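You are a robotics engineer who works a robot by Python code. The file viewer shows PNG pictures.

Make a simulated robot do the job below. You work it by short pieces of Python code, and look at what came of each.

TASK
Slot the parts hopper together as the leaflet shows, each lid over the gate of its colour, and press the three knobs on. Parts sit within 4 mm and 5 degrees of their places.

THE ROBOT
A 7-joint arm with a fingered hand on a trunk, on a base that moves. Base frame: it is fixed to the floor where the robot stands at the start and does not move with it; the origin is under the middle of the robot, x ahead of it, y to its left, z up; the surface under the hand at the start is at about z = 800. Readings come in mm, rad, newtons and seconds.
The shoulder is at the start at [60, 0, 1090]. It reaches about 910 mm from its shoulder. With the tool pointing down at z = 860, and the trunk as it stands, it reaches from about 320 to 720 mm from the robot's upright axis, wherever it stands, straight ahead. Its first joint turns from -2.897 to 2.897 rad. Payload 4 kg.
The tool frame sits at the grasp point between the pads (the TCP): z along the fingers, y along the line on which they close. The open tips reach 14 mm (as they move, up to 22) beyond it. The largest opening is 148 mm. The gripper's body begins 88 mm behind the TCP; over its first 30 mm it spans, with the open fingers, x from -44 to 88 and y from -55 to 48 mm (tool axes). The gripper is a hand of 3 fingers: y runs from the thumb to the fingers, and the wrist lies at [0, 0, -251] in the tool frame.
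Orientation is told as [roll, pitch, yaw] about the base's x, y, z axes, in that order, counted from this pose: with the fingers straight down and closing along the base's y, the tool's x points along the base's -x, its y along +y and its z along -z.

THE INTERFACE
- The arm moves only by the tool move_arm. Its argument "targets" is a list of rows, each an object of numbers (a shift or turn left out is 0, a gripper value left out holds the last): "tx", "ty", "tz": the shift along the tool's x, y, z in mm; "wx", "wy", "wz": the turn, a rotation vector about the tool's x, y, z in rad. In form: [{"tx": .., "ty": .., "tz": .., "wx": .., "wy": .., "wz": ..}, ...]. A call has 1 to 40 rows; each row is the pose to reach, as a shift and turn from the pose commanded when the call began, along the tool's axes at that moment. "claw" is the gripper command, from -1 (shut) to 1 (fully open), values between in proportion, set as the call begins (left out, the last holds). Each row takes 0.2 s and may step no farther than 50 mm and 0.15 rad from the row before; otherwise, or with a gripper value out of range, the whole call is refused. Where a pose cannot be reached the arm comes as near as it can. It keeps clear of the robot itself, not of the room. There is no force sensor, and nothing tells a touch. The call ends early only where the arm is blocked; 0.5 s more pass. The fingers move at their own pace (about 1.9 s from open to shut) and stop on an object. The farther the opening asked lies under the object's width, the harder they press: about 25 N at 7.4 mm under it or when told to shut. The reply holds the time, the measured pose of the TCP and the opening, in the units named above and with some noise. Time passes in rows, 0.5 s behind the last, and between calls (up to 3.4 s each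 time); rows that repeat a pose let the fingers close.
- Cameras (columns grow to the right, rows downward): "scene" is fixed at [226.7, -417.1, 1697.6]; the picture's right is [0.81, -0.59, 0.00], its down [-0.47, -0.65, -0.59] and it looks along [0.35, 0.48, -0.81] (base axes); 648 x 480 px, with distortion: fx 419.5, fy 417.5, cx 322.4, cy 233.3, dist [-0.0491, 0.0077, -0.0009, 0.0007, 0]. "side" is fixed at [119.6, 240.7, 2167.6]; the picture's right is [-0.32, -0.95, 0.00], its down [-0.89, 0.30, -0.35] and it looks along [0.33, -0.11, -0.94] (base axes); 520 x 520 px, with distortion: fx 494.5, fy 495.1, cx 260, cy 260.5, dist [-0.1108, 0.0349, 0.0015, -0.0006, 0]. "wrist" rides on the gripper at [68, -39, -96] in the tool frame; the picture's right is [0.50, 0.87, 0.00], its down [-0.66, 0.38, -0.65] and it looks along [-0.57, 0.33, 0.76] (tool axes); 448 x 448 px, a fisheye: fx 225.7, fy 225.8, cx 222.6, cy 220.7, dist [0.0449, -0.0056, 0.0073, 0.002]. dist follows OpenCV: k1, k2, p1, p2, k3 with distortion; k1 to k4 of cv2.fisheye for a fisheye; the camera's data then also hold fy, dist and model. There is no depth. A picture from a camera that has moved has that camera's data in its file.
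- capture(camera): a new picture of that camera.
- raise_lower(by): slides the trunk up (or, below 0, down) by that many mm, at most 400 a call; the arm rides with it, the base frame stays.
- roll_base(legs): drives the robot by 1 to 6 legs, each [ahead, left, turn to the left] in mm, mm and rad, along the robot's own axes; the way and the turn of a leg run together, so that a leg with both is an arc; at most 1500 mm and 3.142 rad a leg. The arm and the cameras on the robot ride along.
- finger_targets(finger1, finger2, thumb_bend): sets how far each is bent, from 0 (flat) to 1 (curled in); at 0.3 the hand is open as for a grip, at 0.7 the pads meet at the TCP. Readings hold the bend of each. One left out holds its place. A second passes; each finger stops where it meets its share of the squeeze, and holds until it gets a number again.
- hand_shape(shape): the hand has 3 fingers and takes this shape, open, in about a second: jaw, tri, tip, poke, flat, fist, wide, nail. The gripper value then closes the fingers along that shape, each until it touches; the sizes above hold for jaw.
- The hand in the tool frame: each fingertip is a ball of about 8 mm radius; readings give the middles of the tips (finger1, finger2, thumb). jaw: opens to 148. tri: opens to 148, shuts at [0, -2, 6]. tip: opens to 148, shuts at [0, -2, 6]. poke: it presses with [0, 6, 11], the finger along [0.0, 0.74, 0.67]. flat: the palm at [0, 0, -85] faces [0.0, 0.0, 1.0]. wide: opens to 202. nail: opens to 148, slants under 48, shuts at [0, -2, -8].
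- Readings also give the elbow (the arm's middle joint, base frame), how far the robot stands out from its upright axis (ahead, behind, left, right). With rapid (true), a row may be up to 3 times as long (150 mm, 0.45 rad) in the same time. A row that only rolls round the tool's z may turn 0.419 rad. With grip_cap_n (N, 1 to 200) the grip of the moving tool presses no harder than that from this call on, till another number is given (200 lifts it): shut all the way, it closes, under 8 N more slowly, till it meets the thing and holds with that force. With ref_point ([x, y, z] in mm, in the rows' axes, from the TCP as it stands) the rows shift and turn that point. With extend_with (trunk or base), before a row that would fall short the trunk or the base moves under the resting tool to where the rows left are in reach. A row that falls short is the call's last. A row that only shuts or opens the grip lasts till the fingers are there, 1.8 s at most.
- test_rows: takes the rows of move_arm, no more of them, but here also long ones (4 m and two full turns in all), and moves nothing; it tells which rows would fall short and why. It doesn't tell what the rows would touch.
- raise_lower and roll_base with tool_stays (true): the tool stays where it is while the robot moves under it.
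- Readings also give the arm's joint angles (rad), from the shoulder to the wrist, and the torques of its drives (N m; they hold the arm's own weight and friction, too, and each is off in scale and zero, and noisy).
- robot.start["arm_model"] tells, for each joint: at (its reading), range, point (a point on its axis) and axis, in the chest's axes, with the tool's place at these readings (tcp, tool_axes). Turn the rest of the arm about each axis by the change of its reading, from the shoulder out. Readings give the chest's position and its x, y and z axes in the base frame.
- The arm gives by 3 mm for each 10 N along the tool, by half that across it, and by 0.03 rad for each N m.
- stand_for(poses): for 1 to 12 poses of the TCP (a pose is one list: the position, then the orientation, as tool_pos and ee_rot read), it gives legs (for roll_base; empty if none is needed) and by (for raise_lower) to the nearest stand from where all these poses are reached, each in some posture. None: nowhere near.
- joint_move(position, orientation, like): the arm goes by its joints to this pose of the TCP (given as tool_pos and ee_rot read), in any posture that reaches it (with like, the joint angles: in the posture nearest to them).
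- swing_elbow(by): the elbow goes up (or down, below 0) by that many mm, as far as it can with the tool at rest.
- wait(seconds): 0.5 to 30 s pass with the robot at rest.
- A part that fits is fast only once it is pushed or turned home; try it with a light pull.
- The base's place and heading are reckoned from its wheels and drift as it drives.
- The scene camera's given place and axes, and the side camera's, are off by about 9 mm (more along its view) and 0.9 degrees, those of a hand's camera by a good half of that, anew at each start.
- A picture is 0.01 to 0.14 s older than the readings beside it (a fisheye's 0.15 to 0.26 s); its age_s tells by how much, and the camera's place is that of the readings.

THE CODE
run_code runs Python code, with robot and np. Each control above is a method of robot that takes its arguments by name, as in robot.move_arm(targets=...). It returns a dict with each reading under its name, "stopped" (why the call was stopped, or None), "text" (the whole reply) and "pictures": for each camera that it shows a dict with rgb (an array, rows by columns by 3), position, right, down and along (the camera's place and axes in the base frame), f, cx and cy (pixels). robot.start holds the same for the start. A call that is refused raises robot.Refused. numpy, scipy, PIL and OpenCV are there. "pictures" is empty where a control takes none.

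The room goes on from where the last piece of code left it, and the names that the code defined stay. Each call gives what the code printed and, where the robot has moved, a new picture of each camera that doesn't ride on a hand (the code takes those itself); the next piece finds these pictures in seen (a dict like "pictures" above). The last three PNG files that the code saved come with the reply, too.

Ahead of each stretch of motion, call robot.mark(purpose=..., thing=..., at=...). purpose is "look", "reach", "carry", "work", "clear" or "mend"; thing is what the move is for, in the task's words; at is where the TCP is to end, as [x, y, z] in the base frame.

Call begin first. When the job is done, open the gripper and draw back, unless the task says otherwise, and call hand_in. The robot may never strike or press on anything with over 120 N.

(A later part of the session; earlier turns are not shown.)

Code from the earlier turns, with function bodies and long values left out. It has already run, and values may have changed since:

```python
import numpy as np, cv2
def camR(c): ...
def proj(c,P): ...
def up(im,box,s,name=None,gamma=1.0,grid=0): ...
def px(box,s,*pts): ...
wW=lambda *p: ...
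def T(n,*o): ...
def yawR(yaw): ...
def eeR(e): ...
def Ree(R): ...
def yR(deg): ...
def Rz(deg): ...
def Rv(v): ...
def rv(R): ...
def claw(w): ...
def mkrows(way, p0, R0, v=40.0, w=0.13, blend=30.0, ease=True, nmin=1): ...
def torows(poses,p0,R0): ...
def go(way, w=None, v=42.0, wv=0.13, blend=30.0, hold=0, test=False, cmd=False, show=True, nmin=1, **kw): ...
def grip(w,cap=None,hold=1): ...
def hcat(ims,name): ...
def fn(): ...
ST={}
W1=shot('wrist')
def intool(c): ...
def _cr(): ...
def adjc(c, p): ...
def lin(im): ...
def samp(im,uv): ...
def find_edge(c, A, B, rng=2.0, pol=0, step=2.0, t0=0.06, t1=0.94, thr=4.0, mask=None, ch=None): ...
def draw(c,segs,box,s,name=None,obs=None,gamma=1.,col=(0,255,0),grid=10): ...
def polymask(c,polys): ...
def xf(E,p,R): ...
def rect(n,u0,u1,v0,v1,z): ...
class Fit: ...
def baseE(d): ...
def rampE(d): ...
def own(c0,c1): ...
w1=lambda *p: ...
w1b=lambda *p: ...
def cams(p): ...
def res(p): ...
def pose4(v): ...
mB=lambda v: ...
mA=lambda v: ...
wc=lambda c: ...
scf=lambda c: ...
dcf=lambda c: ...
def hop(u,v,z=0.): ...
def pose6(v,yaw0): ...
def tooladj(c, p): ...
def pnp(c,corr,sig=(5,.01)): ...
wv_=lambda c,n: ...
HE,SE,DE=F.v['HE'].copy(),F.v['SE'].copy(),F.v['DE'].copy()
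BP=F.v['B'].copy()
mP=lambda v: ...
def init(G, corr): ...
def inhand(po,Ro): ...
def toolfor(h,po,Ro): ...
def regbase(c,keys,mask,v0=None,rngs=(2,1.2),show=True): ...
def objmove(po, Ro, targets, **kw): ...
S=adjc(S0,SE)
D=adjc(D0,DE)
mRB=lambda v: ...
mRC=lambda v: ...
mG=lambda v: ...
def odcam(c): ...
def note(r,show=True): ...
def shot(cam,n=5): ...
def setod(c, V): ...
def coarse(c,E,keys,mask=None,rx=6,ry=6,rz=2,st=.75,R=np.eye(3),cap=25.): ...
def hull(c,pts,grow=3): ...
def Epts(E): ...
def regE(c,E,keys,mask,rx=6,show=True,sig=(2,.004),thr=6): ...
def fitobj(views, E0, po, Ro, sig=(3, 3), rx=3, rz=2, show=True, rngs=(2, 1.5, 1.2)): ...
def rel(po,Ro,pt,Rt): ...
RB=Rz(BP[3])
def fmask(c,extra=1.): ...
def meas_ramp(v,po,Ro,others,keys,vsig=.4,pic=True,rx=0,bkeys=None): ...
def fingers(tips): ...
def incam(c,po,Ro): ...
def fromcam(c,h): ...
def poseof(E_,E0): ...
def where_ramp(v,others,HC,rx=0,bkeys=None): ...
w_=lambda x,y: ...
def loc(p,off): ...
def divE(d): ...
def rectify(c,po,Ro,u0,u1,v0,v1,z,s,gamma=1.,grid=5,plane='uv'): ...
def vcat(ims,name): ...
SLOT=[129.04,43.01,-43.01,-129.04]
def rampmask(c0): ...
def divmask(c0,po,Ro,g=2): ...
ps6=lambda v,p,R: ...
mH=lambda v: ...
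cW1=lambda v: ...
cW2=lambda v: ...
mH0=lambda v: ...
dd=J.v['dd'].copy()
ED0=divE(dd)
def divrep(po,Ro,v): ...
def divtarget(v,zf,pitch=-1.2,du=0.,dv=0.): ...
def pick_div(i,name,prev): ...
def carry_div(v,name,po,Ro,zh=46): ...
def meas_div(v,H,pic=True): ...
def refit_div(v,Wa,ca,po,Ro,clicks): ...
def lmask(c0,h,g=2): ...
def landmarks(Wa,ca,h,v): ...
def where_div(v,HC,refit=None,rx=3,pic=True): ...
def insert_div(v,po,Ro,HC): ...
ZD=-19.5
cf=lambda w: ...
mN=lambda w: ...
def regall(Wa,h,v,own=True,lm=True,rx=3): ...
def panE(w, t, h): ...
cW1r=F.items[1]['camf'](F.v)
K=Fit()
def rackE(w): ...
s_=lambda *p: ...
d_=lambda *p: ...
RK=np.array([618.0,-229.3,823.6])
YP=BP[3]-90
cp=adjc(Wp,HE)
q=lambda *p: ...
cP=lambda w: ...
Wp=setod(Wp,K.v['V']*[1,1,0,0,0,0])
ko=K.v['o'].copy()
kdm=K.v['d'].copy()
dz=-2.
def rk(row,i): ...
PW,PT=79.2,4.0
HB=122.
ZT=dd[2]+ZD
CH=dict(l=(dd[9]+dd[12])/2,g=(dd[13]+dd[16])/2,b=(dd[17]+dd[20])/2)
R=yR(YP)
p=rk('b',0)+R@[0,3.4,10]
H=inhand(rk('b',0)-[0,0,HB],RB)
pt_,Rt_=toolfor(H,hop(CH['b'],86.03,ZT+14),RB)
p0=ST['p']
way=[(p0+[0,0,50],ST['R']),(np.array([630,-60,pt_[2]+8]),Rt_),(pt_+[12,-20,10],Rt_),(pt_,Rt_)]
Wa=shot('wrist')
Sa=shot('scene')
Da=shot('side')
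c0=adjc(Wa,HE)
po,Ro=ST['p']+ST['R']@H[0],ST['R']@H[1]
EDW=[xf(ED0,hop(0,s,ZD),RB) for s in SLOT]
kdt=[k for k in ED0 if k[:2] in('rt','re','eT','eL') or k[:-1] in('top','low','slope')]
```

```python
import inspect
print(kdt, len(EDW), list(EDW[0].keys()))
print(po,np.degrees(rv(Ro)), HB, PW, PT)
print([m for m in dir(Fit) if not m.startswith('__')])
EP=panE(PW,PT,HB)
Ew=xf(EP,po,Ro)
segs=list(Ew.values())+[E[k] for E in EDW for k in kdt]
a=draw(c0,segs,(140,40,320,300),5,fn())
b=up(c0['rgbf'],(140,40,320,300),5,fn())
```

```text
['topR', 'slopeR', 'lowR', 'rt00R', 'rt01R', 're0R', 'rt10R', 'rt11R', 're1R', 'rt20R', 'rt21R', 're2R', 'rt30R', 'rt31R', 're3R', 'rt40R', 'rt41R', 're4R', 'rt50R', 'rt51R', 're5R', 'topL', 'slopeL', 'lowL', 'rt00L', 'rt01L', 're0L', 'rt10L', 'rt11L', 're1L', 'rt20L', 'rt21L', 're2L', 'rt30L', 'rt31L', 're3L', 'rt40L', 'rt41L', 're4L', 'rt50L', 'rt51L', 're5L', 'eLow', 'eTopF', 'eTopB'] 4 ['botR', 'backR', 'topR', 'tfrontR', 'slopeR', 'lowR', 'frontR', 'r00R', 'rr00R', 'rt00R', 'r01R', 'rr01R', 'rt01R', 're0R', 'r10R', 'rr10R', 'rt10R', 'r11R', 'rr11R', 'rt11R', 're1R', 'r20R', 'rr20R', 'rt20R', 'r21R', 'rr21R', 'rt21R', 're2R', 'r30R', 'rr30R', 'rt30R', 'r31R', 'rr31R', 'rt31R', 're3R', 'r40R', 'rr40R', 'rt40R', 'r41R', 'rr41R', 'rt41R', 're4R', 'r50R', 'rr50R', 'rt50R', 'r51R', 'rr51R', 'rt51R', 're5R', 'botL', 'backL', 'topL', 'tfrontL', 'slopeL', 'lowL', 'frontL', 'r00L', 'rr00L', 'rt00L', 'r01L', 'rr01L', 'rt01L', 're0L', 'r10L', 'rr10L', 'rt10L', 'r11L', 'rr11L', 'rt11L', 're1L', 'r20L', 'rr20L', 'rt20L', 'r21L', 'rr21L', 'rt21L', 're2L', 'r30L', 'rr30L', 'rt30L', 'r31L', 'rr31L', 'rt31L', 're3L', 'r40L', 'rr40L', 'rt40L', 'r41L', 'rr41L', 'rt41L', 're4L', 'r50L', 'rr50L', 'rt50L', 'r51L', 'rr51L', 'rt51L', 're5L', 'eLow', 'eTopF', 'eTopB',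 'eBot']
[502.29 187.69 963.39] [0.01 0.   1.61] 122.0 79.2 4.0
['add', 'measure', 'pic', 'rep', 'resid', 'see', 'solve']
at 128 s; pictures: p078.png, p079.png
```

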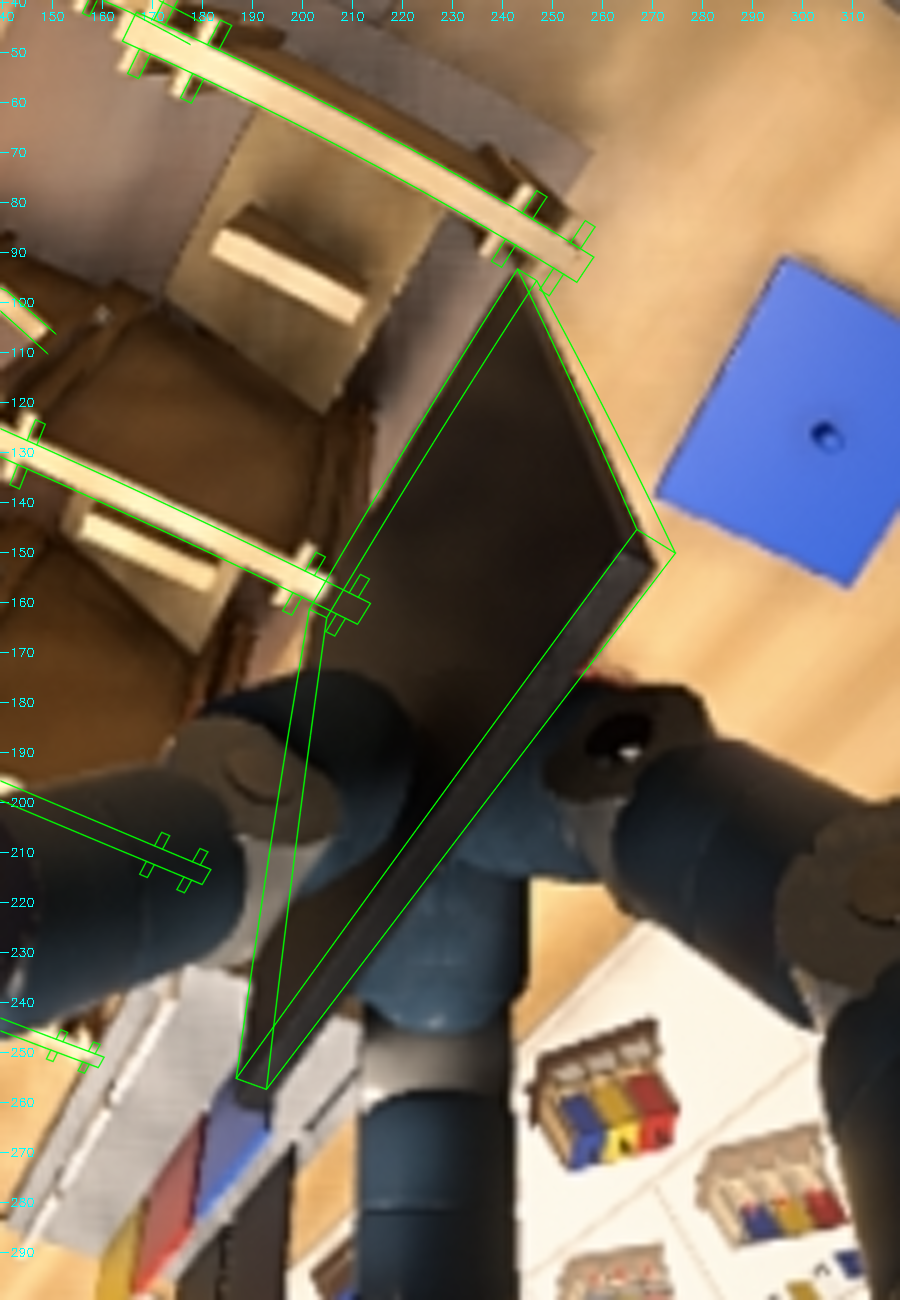

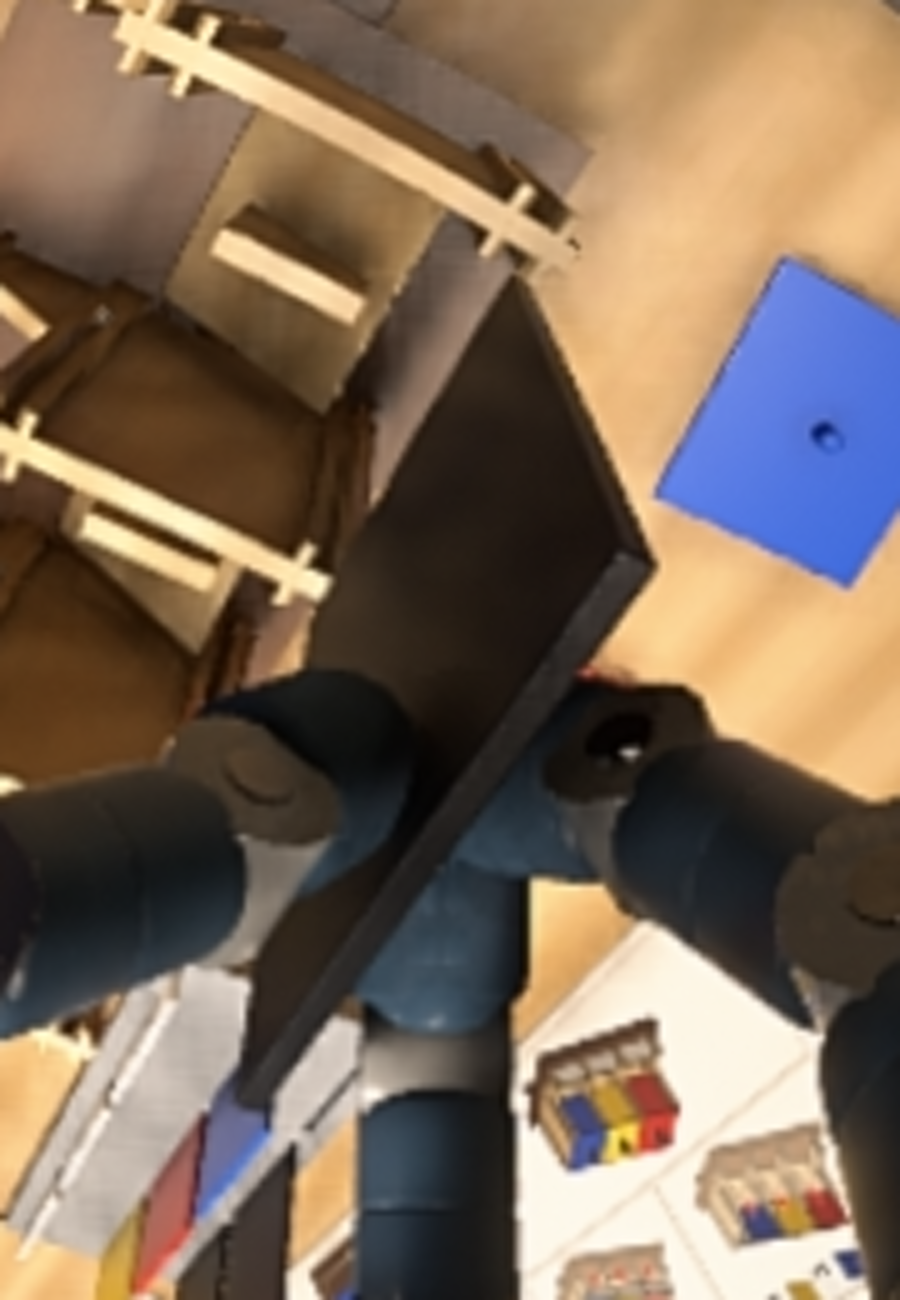

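```python
EH={f'{i}{k}':E[k] for i,E in enumerate(EDW) for k in E}
kH=lambda ids:[f'{i}{k}' for i in ids for k in kdt]
mP=hull(c0,Epts(Ew),4)|fmask(Wa)
ca,B=regE(Wa,EH,kH([0,1,2]),mP,rx=3,sig=(2,.005))
B.pic(0,(60,0,280,230),6,fn())
print(Sa.keys())
```

```text
V [ 2.341  0.296  2.308  0.    -0.002  0.001] +- [0.174 0.106 0.164 0.001 0.001 0.001]
rms [(389, 0.16)]
Traceback (most recent call last):
  File "code75", line 5, in <module>
    B.pic(0,(60,0,280,230),6,fn())
    ~~~~~^^^^^^^^^^^^^^^^^^^^^^^^^
TypeError: 'int' object is not iterable
at 128 s; pictures: none, as the robot has not moved
```

```python
B.pic([0],(60,0,280,230),6,fn())
G=Fit(); G.add('P',np.zeros(6),[4,4,4,3,3,3]); G.add('d',[PW,PT,HB],[.4,.2,2.5])
mf=lambda v:xf(panE(*v['d']),*ps6(v['P'],po,Ro))
print({k:np.round(v,1).tolist() for k,v in panE(PW,PT,HB).items()})
cs=adjc(Sa,SE); cd=adjc(Da,DE)
for c in (cs,cd):
    q=proj(c,Epts(Ew)); bx=(int(q[:,0].min()-25),int(q[:,1].min()-15),int(q[:,0].max()+25),int(q[:,1].max()+25)); print(bx)
    s=int(min(900/(bx[2]-bx[0]),1200/(bx[3]-bx[1])))
    hcat([draw(c,list(Ew.values()),bx,s),up(c['rgbf'],bx,s,gamma=.7)],fn())
```

```text
{'tF': [[-2.0, -39.6, 122.0], [-2.0, 39.6, 122.0]], 'tL': [[-2.0, 39.6, 122.0], [2.0, 39.6, 122.0]], 'tB': [[2.0, 39.6, 122.0], [2.0, -39.6, 122.0]], 'tR': [[2.0, -39.6, 122.0], [-2.0, -39.6, 122.0]], 'bF': [[-2.0, -39.6, 0.0], [-2.0, 39.6, 0.0]], 'bL': [[-2.0, 39.6, 0.0], [2.0, 39.6, 0.0]], 'bB': [[2.0, 39.6, 0.0], [2.0, -39.6, 0.0]], 'bR': [[2.0, -39.6, 0.0], [-2.0, -39.6, 0.0]], 'vFL': [[-2.0, 39.6, 0.0], [-2.0, 39.6, 122.0]], 'vFR': [[-2.0, -39.6, 0.0], [-2.0, -39.6, 122.0]], 'vBL': [[2.0, 39.6, 0.0], [2.0, 39.6, 122.0]], 'vBR': [[2.0, -39.6, 0.0], [2.0, -39.6, 122.0]]}
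(228, 137, 305, 236)
(190, 249, 274, 317)
at 128 s; pictures: p081.png, p082.png, p083.png
```

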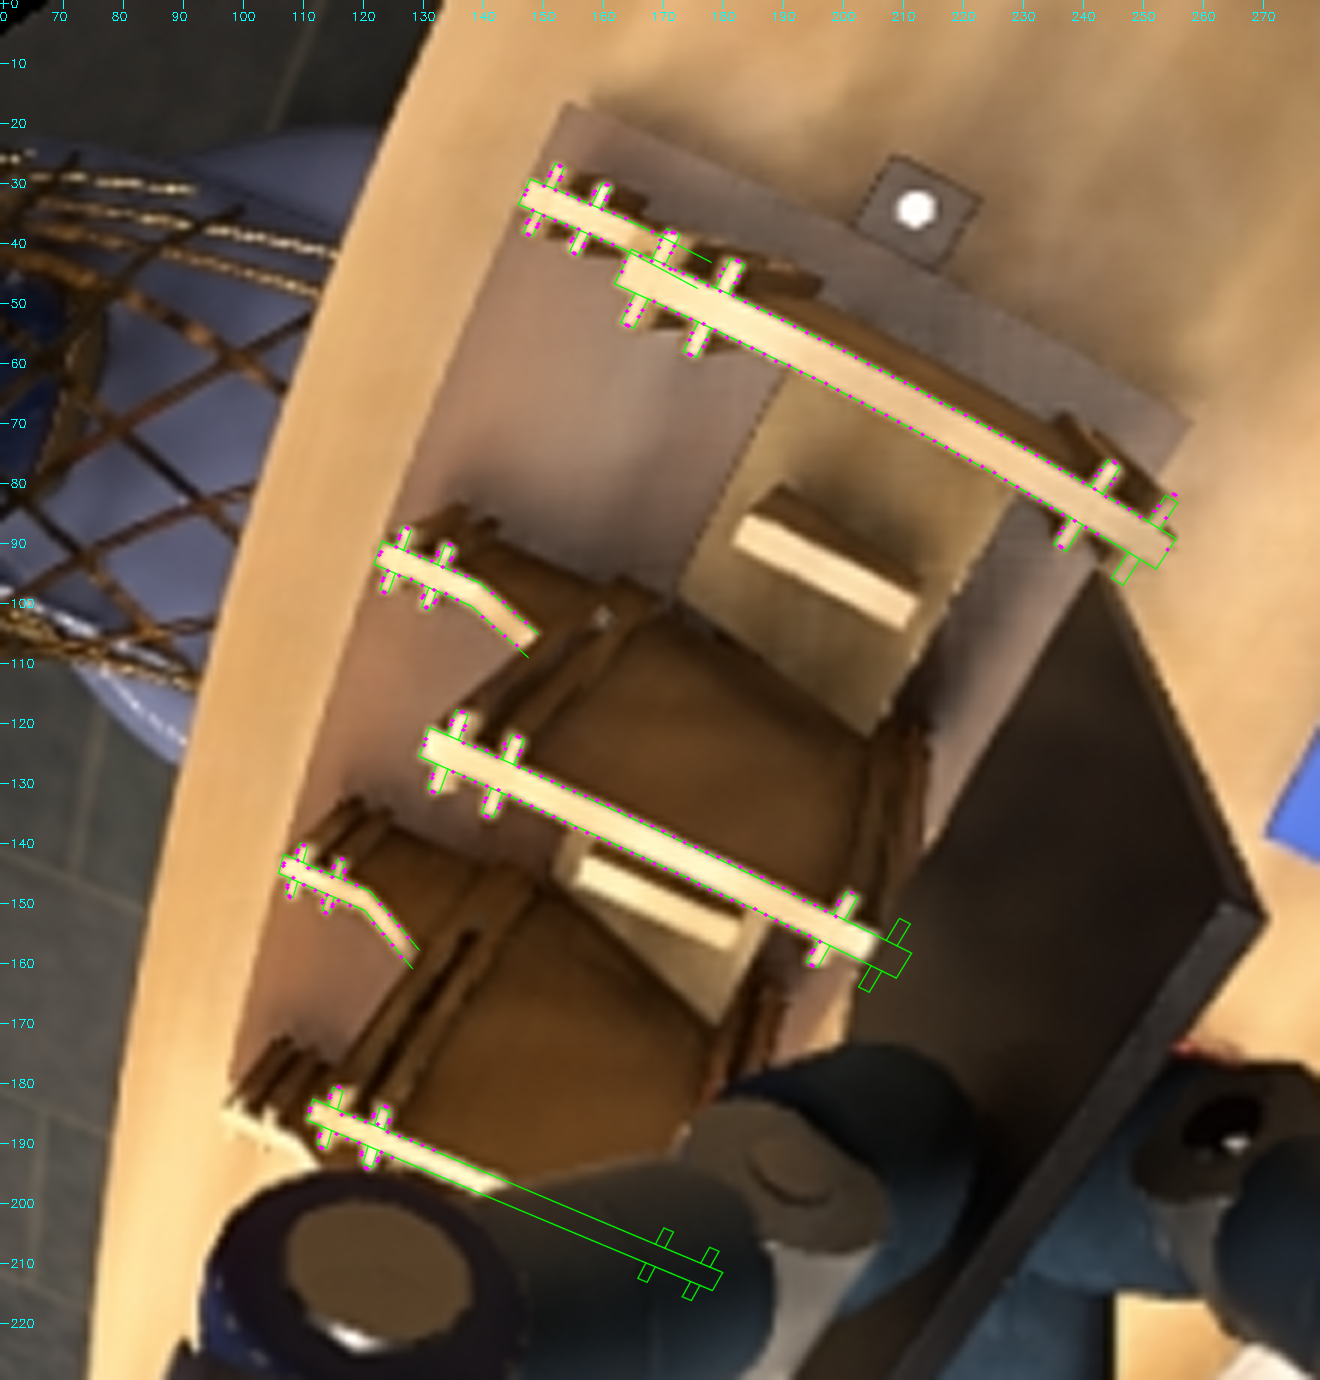

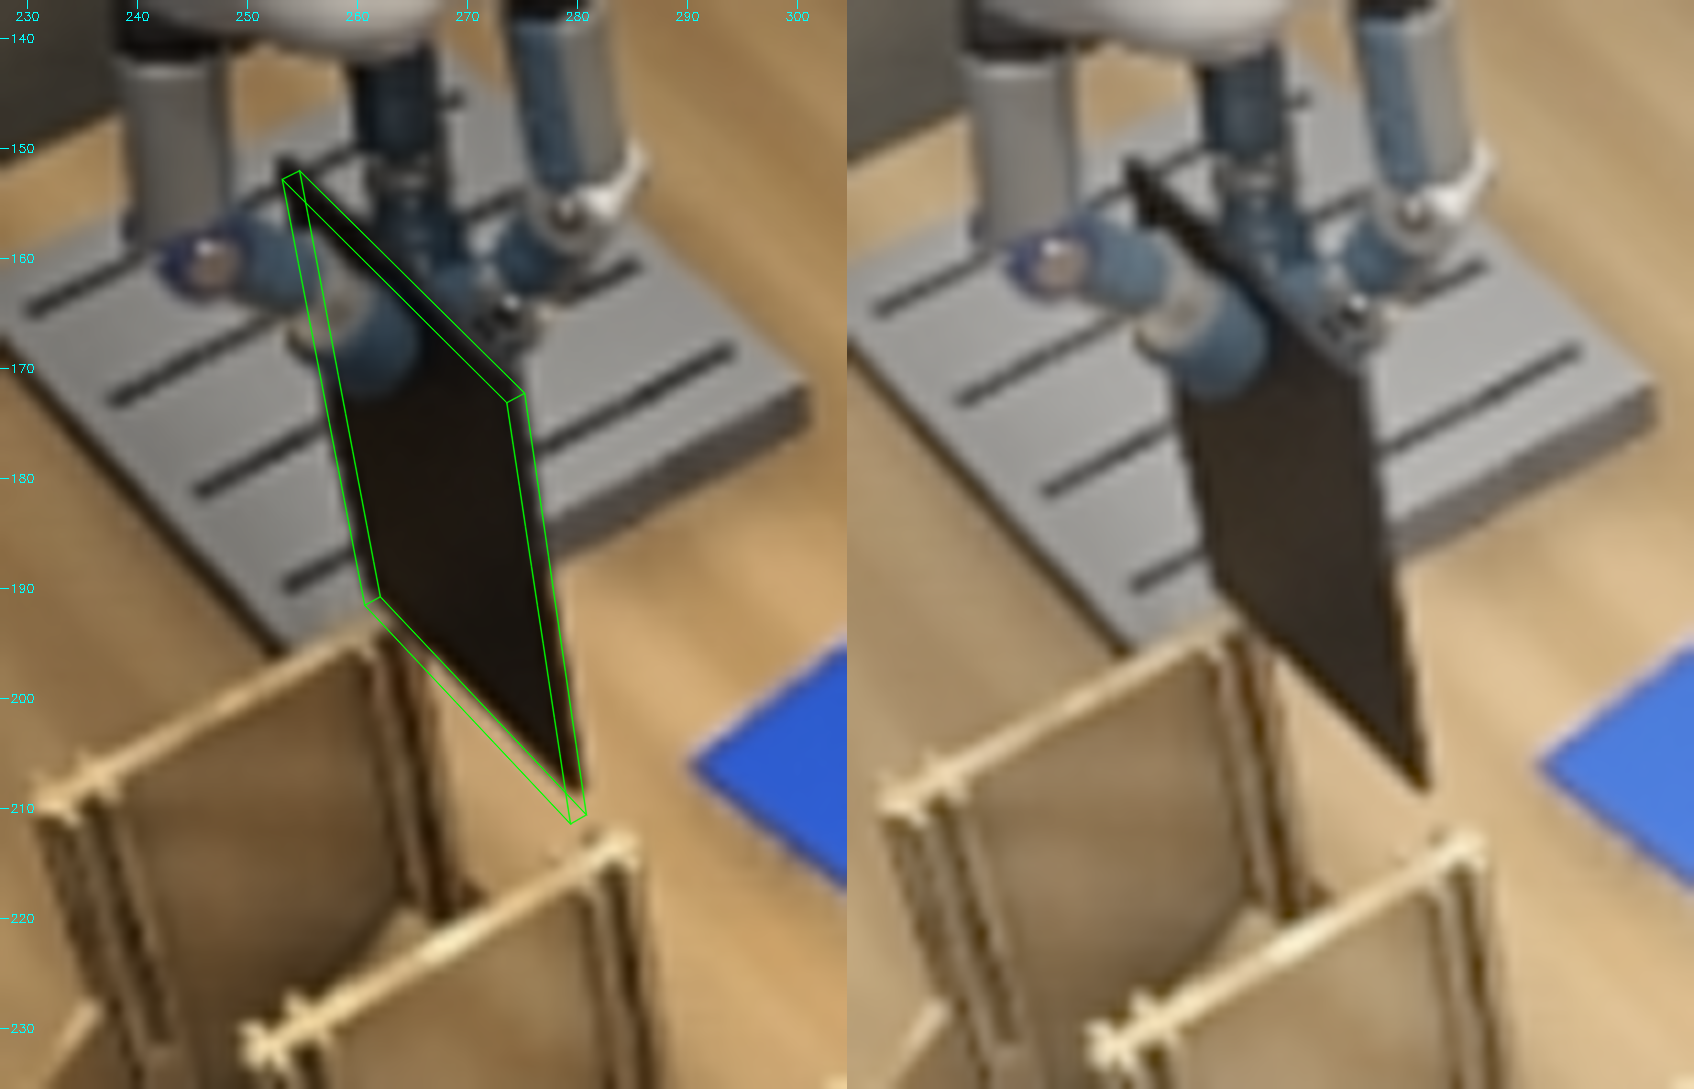

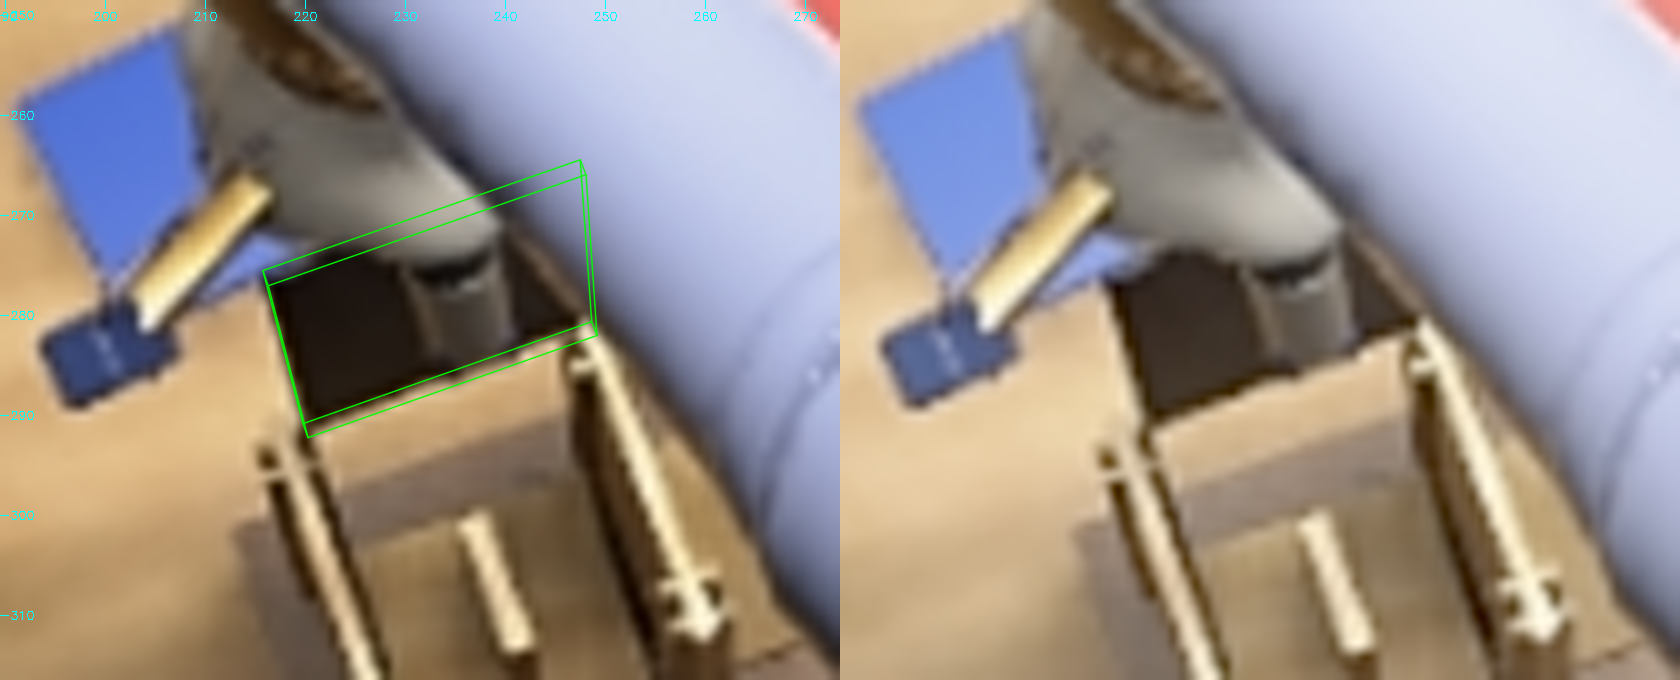

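```python
def fitpan(ca,W,po,Ro,dim,corr=None,extra=(),keys=('tF','tB','tL','tR','vBL','bF','vFR'),sd=(.4,.2,2.5),sp=(4,3),rngs=(2,1.5,1.2),mask=None,show=True):
    G=Fit(); G.add('P',np.zeros(6),[sp[0]]*3+[sp[1]]*3); G.add('d',list(dim),list(sd))
    mf=lambda v:xf(panE(*v['d']),*ps6(v['P'],po,Ro))
    if corr: init(G,[(c,mf,k,e,np.array(uv)) for c,k,e,uv in corr])
    m=fmask(W) if mask is None else mask
    G.see(lambda v:ca,mf,list(keys),mask=m,thr=2.5)
    for c,k,mm,sg in extra: G.see(lambda v,c=c:c,mf,k,mask=mm,thr=4,sig=sg)
    G.solve(rngs,show); return (*ps6(G.v['P'],po,Ro),G)
ms=np.zeros(cs['rgbf'].shape[:2],np.uint8); ms[:175,:]=1
corr=[(ca,'vFL',0,(242.3,94.3)),(ca,'vFL',1,(263.3,149.6)),(ca,'vBL',1,(270.8,152.6)),(ca,'tR',1,(186.8,259)),(cs,'vFR',0,(279.5,209.3)),(cs,'vFL',0,(260.5,189.5))]
p1,R1,G=fitpan(ca,Wa,po,Ro,(PW,PT,HB),corr,extra=[(cs,['vFL','bF','vBR'],ms,.6)])
G.pic([0],(160,70,300,280),6,fn()); G.pic([1],(235,140,300,225),12,fn())
rel(p1,R1,hop(CH['b'],86.03,ZT),RB)
```

```text
init res [-0.3 -0.5 -0.1 -0.7  0.2  0.8 -0.2 -0.1  0.9 -0.1  0.4  0.1]
P [ 1.841  0.077  6.346  0.067 -0.315  1.288] +- [0.192 0.259 1.129 0.118 0.098 0.082]
d [ 78.211   3.554 122.316] +- [0.321 0.075 1.121]
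rms [(105, 0.15), (33, 0.75)]
   off target: uvz [ 0.28 -1.83 19.41] deg [ 0.08 -0.31  1.29]
at 128 s; pictures: p084.png, p085.png
```

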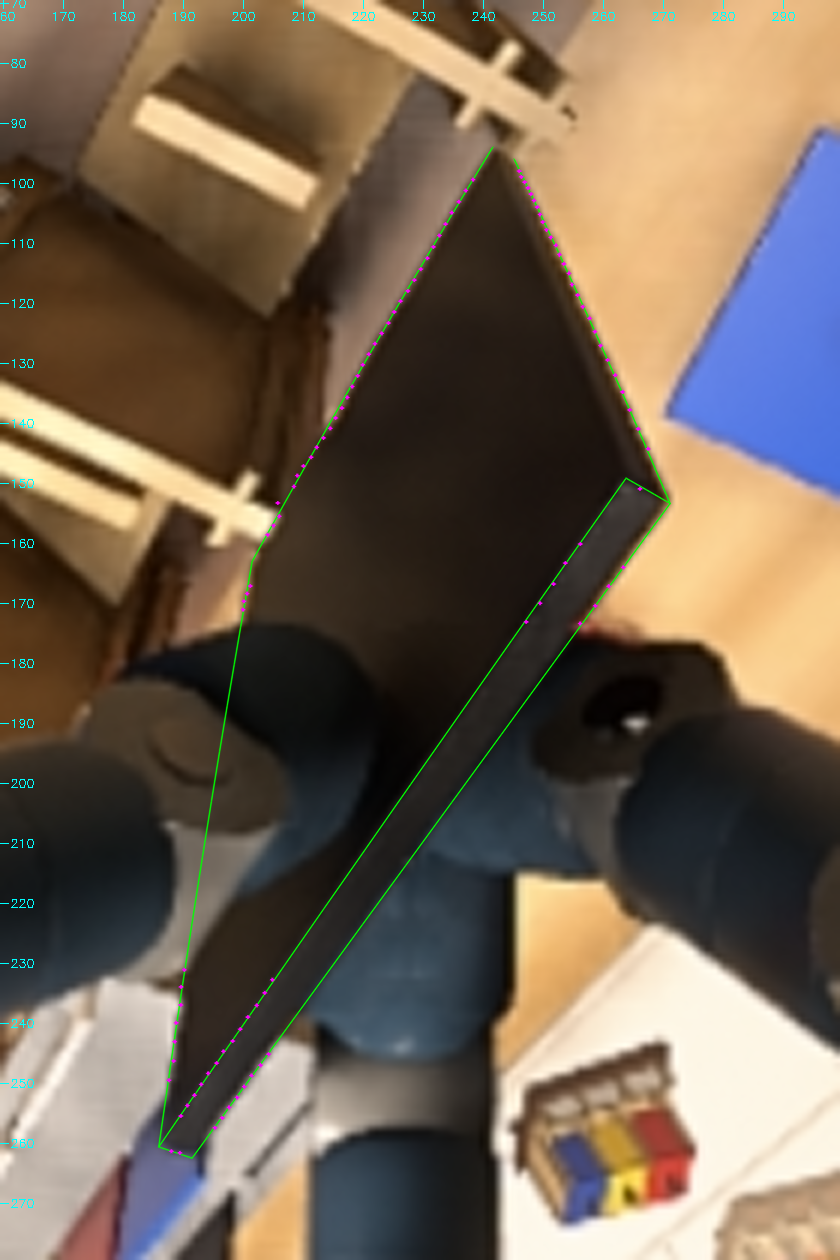

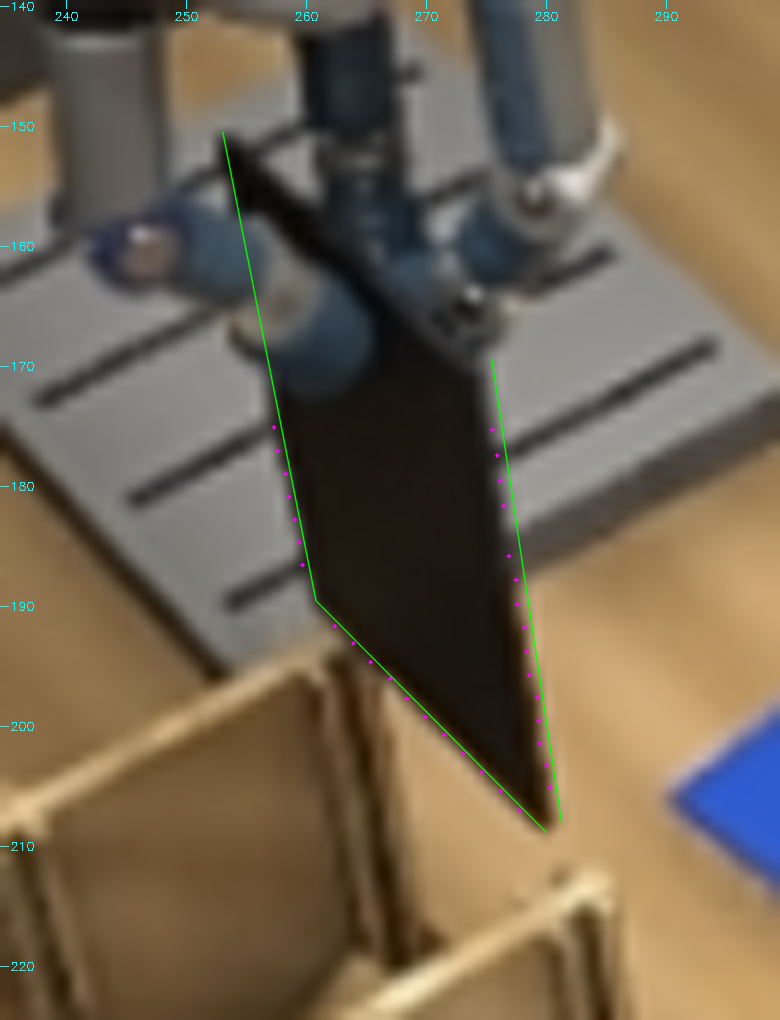

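```python
def regF(c,E,keys,mask,show=True):
    B=Fit(); B.add('V',np.zeros(2),[.003,.003])
    def cf(v):
        d=dict(c); R=camR(c)@Rv([v['V'][0],v['V'][1],0]); d['right'],d['down'],d['along']=R.T; return d
    B.see(cf,lambda v:E,keys,mask=mask,thr=5); B.solve((1.5,1.2,1.),show); return cf(B.v),B
Ew=xf(panE(*G.v['d']),p1,R1)
kk=[f'{i}{k}' for i in range(4) for k in ('topR','topL','slopeR','slopeL','lowR','lowL','tfrontR','frontR','backR')]
cs1,B=regF(cs,EH,kk,hull(cs,Epts(Ew),2)); print(B.v['V']*420)
B.pic([0],(200,180,340,330),9,fn())
ms=np.zeros(cs['rgbf'].shape[:2],np.uint8); ms[:175,:]=1
p2,R2,G=fitpan(ca,Wa,p1,R1,(79,3.8,122),None,extra=[(cs1,['vFL','bF','vBR'],ms,.4)],sd=(.8,.3,2.5))
rel(p2,R2,hop(CH['b'],86.03,ZT),RB)
G.pic([1],(235,140,300,225),12,fn())
```

```text
V [0.001 0.002] +- [0. 0.]
rms [(272, 0.18)]
[0.49 0.9 ]
P [-0.141 -0.285  2.221  0.095  0.203  0.039] +- [0.156 0.215 0.935 0.118 0.099 0.081]
d [ 78.778   3.61  119.412] +- [0.307 0.076 0.994]
rms [(104, 0.15), (34, 0.44)]
   off target: uvz [ 0.13 -2.12 21.63] deg [ 0.17 -0.11  1.33]
at 128 s; pictures: p086.png, p087.png
```

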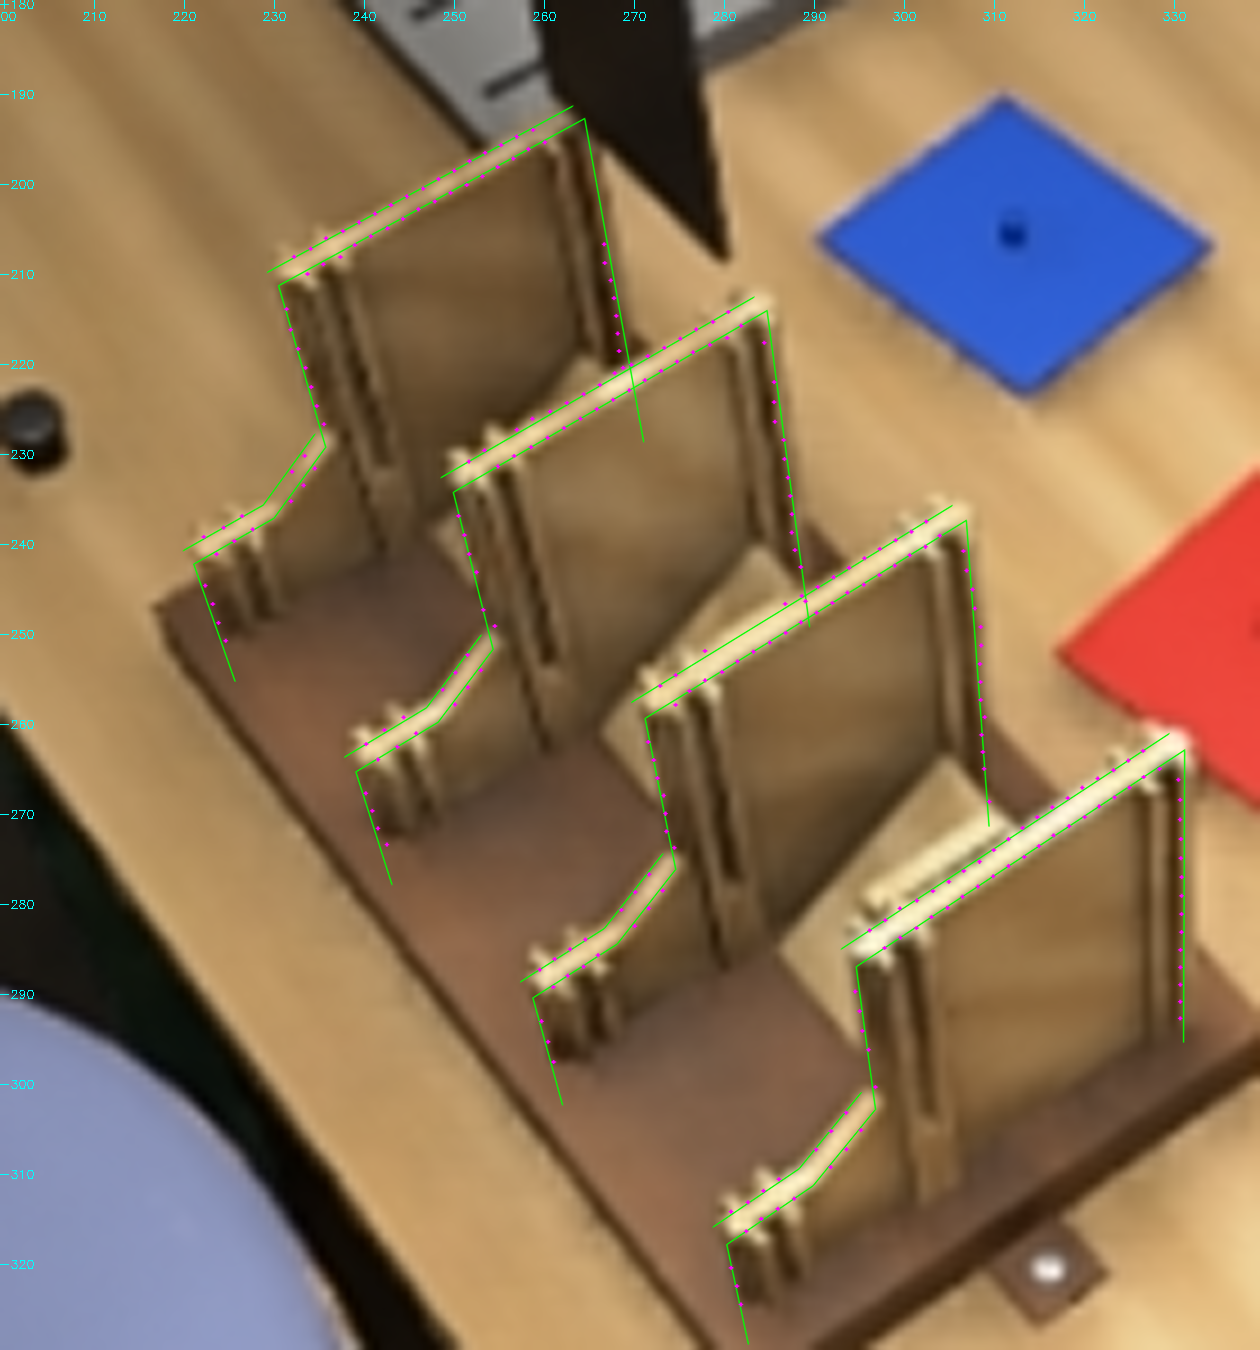

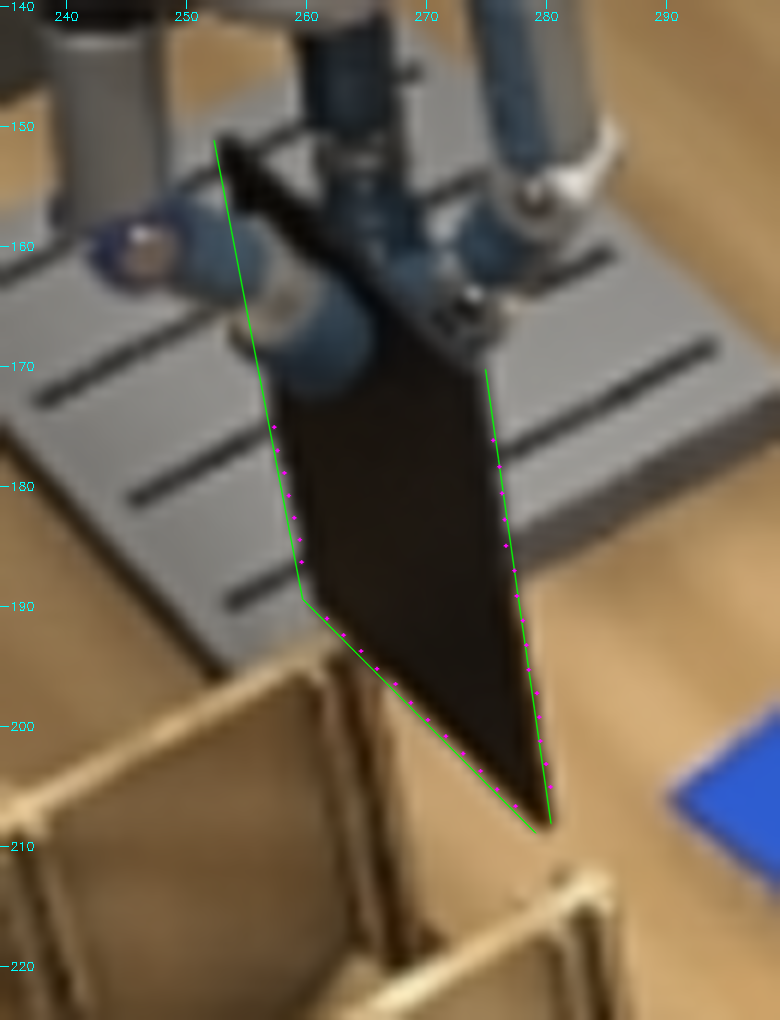

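```python
PW,PT,HB=79.,3.8,120.5
p2,R2,G=fitpan(ca,Wa,p2,R2,(78.8,3.6,HB),None,extra=[(cs1,['vFL','bF','vBR'],ms,.6)],sd=(.2,.2,.3))
rel(p2,R2,hop(CH['b'],86.03,ZT),RB)
HC=incam(ca,p2,R2); DIM=G.v['d'].copy()
print(ST['p'],ST['cp'],ca['position']-c0['position'])
def look(ids,dim,HC,E=None,refit=True,keys=('tF','tB','tL','tR','vBL','bF','vFR'),rx=3,xm=None):
    W=shot('wrist'); c0=adjc(W,HE); p,R=fromcam(c0,HC); m=hull(c0,Epts(xf(panE(*dim),p,R)),3)|fmask(W)
    if xm is not None: m=m|xm(c0)
    ca,B=regE(W,EH,kH(ids),m,rx=rx,sig=(2,.005)); p,R=fromcam(ca,HC); G=None
    if refit: p,R,G=fitpan(ca,W,p,R,dim,keys=keys,sd=(.02,.05,.02),sp=(1,1),rngs=(1.5,1.2))
    return W,ca,p,R,B,G
tg=hop(CH['b'],86.03,ZT+3)
robot.mark(purpose='carry',thing='first back panel',at=[float(x) for x in hop(CH['b'],86.03,HB-12)])
objmove(p2,R2,[(tg,RB)],v=12,hold=2)
Wa,ca,po,Ro,B,G=look([0,1,2],DIM,HC)
rel(po,Ro,hop(CH['b'],86.03,ZT),RB)
draw(ca,[EH[k] for k in kH([0,1])]+list(xf(panE(*DIM),po,Ro).values()),(180,70,280,190),9,fn())
up(ca['rgbf'],(180,70,280,190),9,fn(),gamma=.7)
```

```text
P [ 0.108 -0.064 -0.998 -0.043 -0.06  -0.014] +- [0.099 0.199 0.394 0.101 0.052 0.076]
d [ 78.773   3.586 120.447] +- [0.179 0.074 0.292]
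rms [(104, 0.15), (34, 0.6)]
   off target: uvz [ 0.24 -2.18 20.63] deg [ 0.13 -0.17  1.32]
[ 504.17  186.55 1075.89] [ 505.68  188.52 1076.82] [2.11 0.26 2.24]
t 129.0 p [ 506.07  191.44 1058.72] rpy [ -0.06  -0.39 -89.83] w 3.1 tips [[6.7, 3.9, 5.3], [-4.3, 3.6, 4.7], [0.5, -9.3, 6.0]] 
  q [-1.096, 0.476, -0.717, 1.733, 0.344, 1.068, 0.262] tq [-0.23, -14.1, -2.61, -6.29, -0.04, 0.06, 0.03] base [58.3, -47.2, -0.001] chest z 1148.7  
V [ 0.105 -2.264  2.052  0.001 -0.001  0.001] +- [0.151 0.091 0.156 0.001 0.001 0.001]
rms [(363, 0.15)]
P [-0.003  0.129 -0.181  0.093  0.023  0.065] +- [0.082 0.179 0.239 0.103 0.044 0.079]
d [ 78.773   3.598 120.447] +- [0.02  0.044 0.02 ]
rms [(100, 0.14)]
   off target: uvz [0.01 0.38 3.03] deg [ 0.24 -0.16  0.08]
at 129 s; pictures: scene, side, p088.png, p089.png
```

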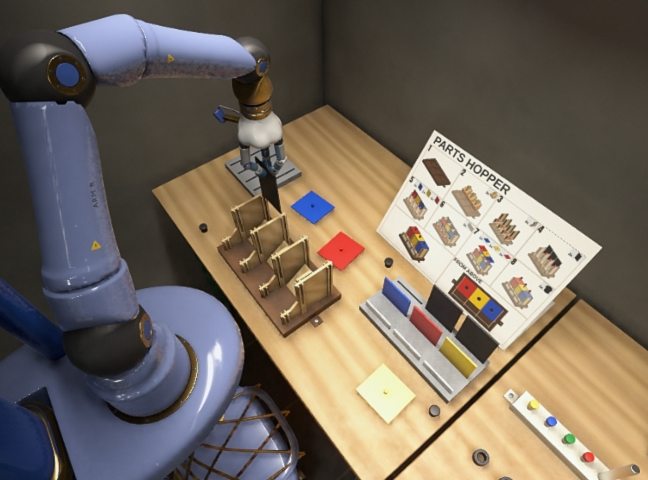

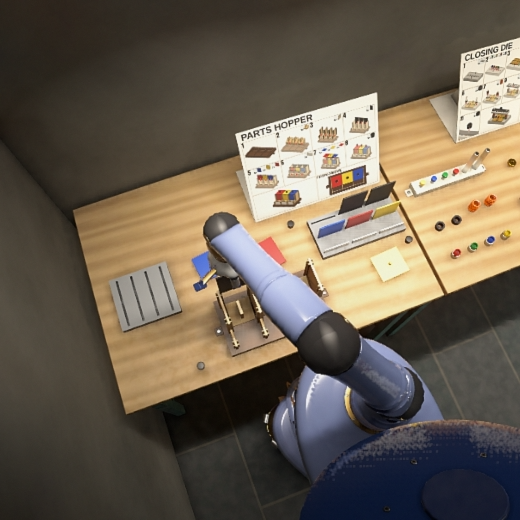

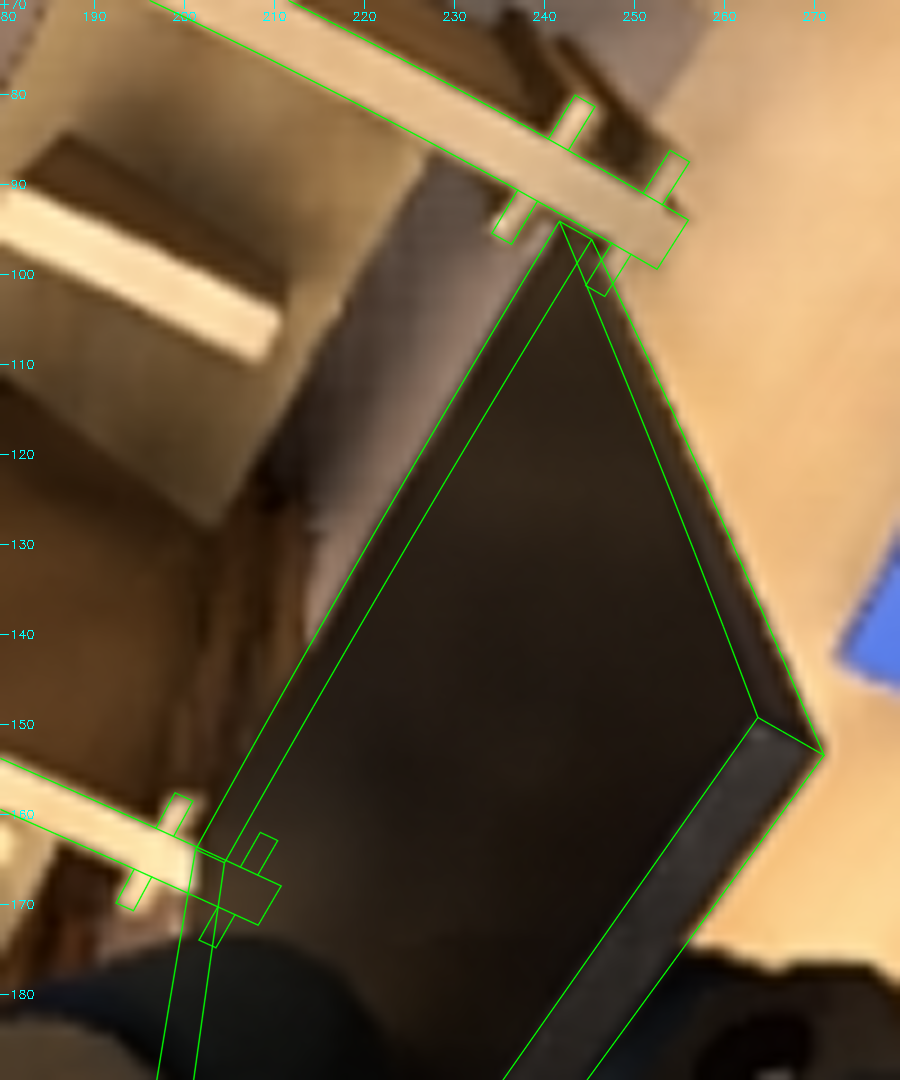

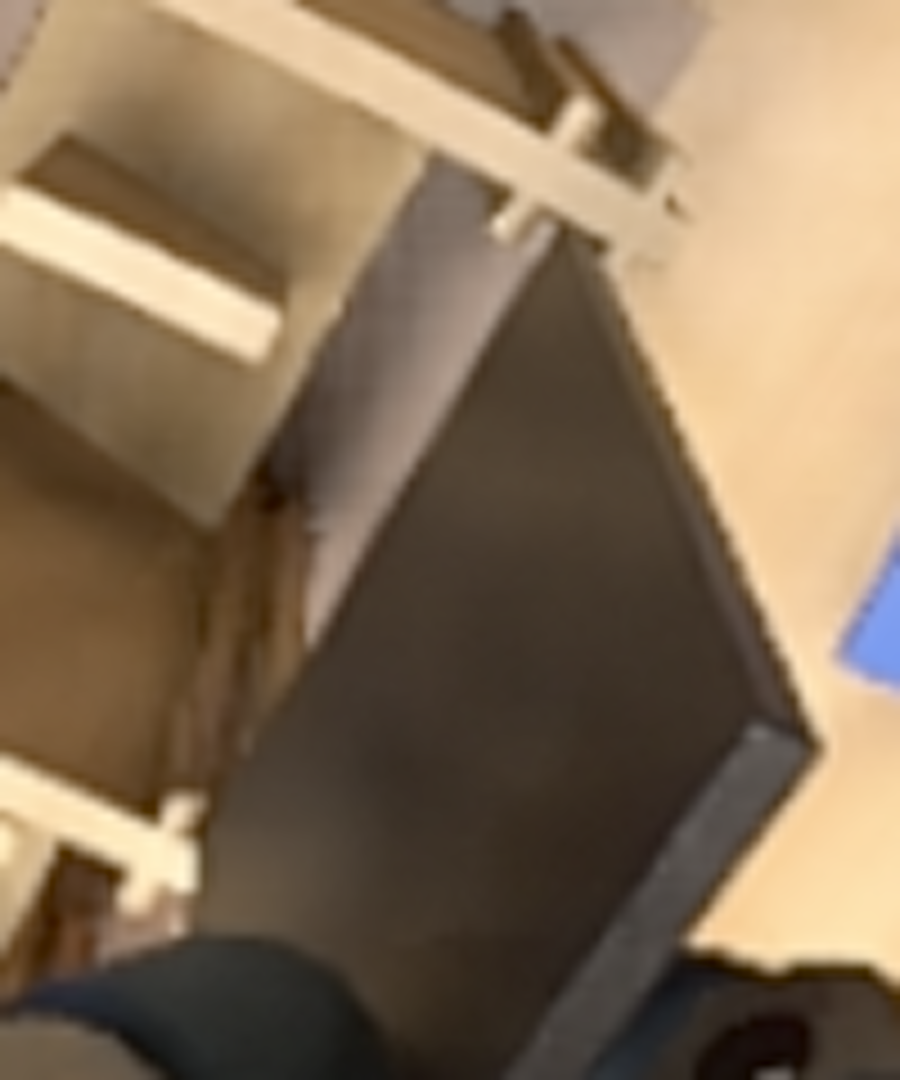

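```python
HC=incam(ca,po,Ro)
objmove(po,Ro,[(hop(CH['b'],86.03,ZT+1.5),RB),(hop(CH['b'],86.03,ZT-6),RB)],v=3,hold=1,blend=1)
Wa,ca,p1,R1,B,G=look([0,1,2],DIM,HC)
rel(p1,R1,hop(CH['b'],86.03,ZT),RB)
up(ca['rgbf'],(180,70,280,190),9,fn(),gamma=.7)
```

```text
t 130.3 p [ 504.84  190.62 1050.95] rpy [ -0.14  -0.46 -89.83] w 3.1 tips [[6.7, 3.9, 5.3], [-4.3, 3.6, 4.7], [0.5, -9.3, 6.0]] 
  q [-1.091, 0.489, -0.709, 1.744, 0.353, 1.049, 0.255] tq [0.36, -13.66, -2.8, -5.89, 0.02, -0.05, 0.04] base [58.3, -47.2, -0.001] chest z 1148.7  
V [ 1.495 -1.572  0.754  0.005 -0.     0.   ] +- [0.149 0.084 0.155 0.001 0.001 0.001]
rms [(351, 0.17)]
P [-0.016 -0.146  0.098 -0.111 -0.008  0.064] +- [0.081 0.184 0.232 0.104 0.044 0.078]
d [ 78.773   3.605 120.447] +- [0.02  0.044 0.02 ]
rms [(101, 0.13)]
   off target: uvz [-0.04  0.38 -5.94] deg [ 0.28 -0.07  0.12]
at 130 s; pictures: scene, side, p090.png
```

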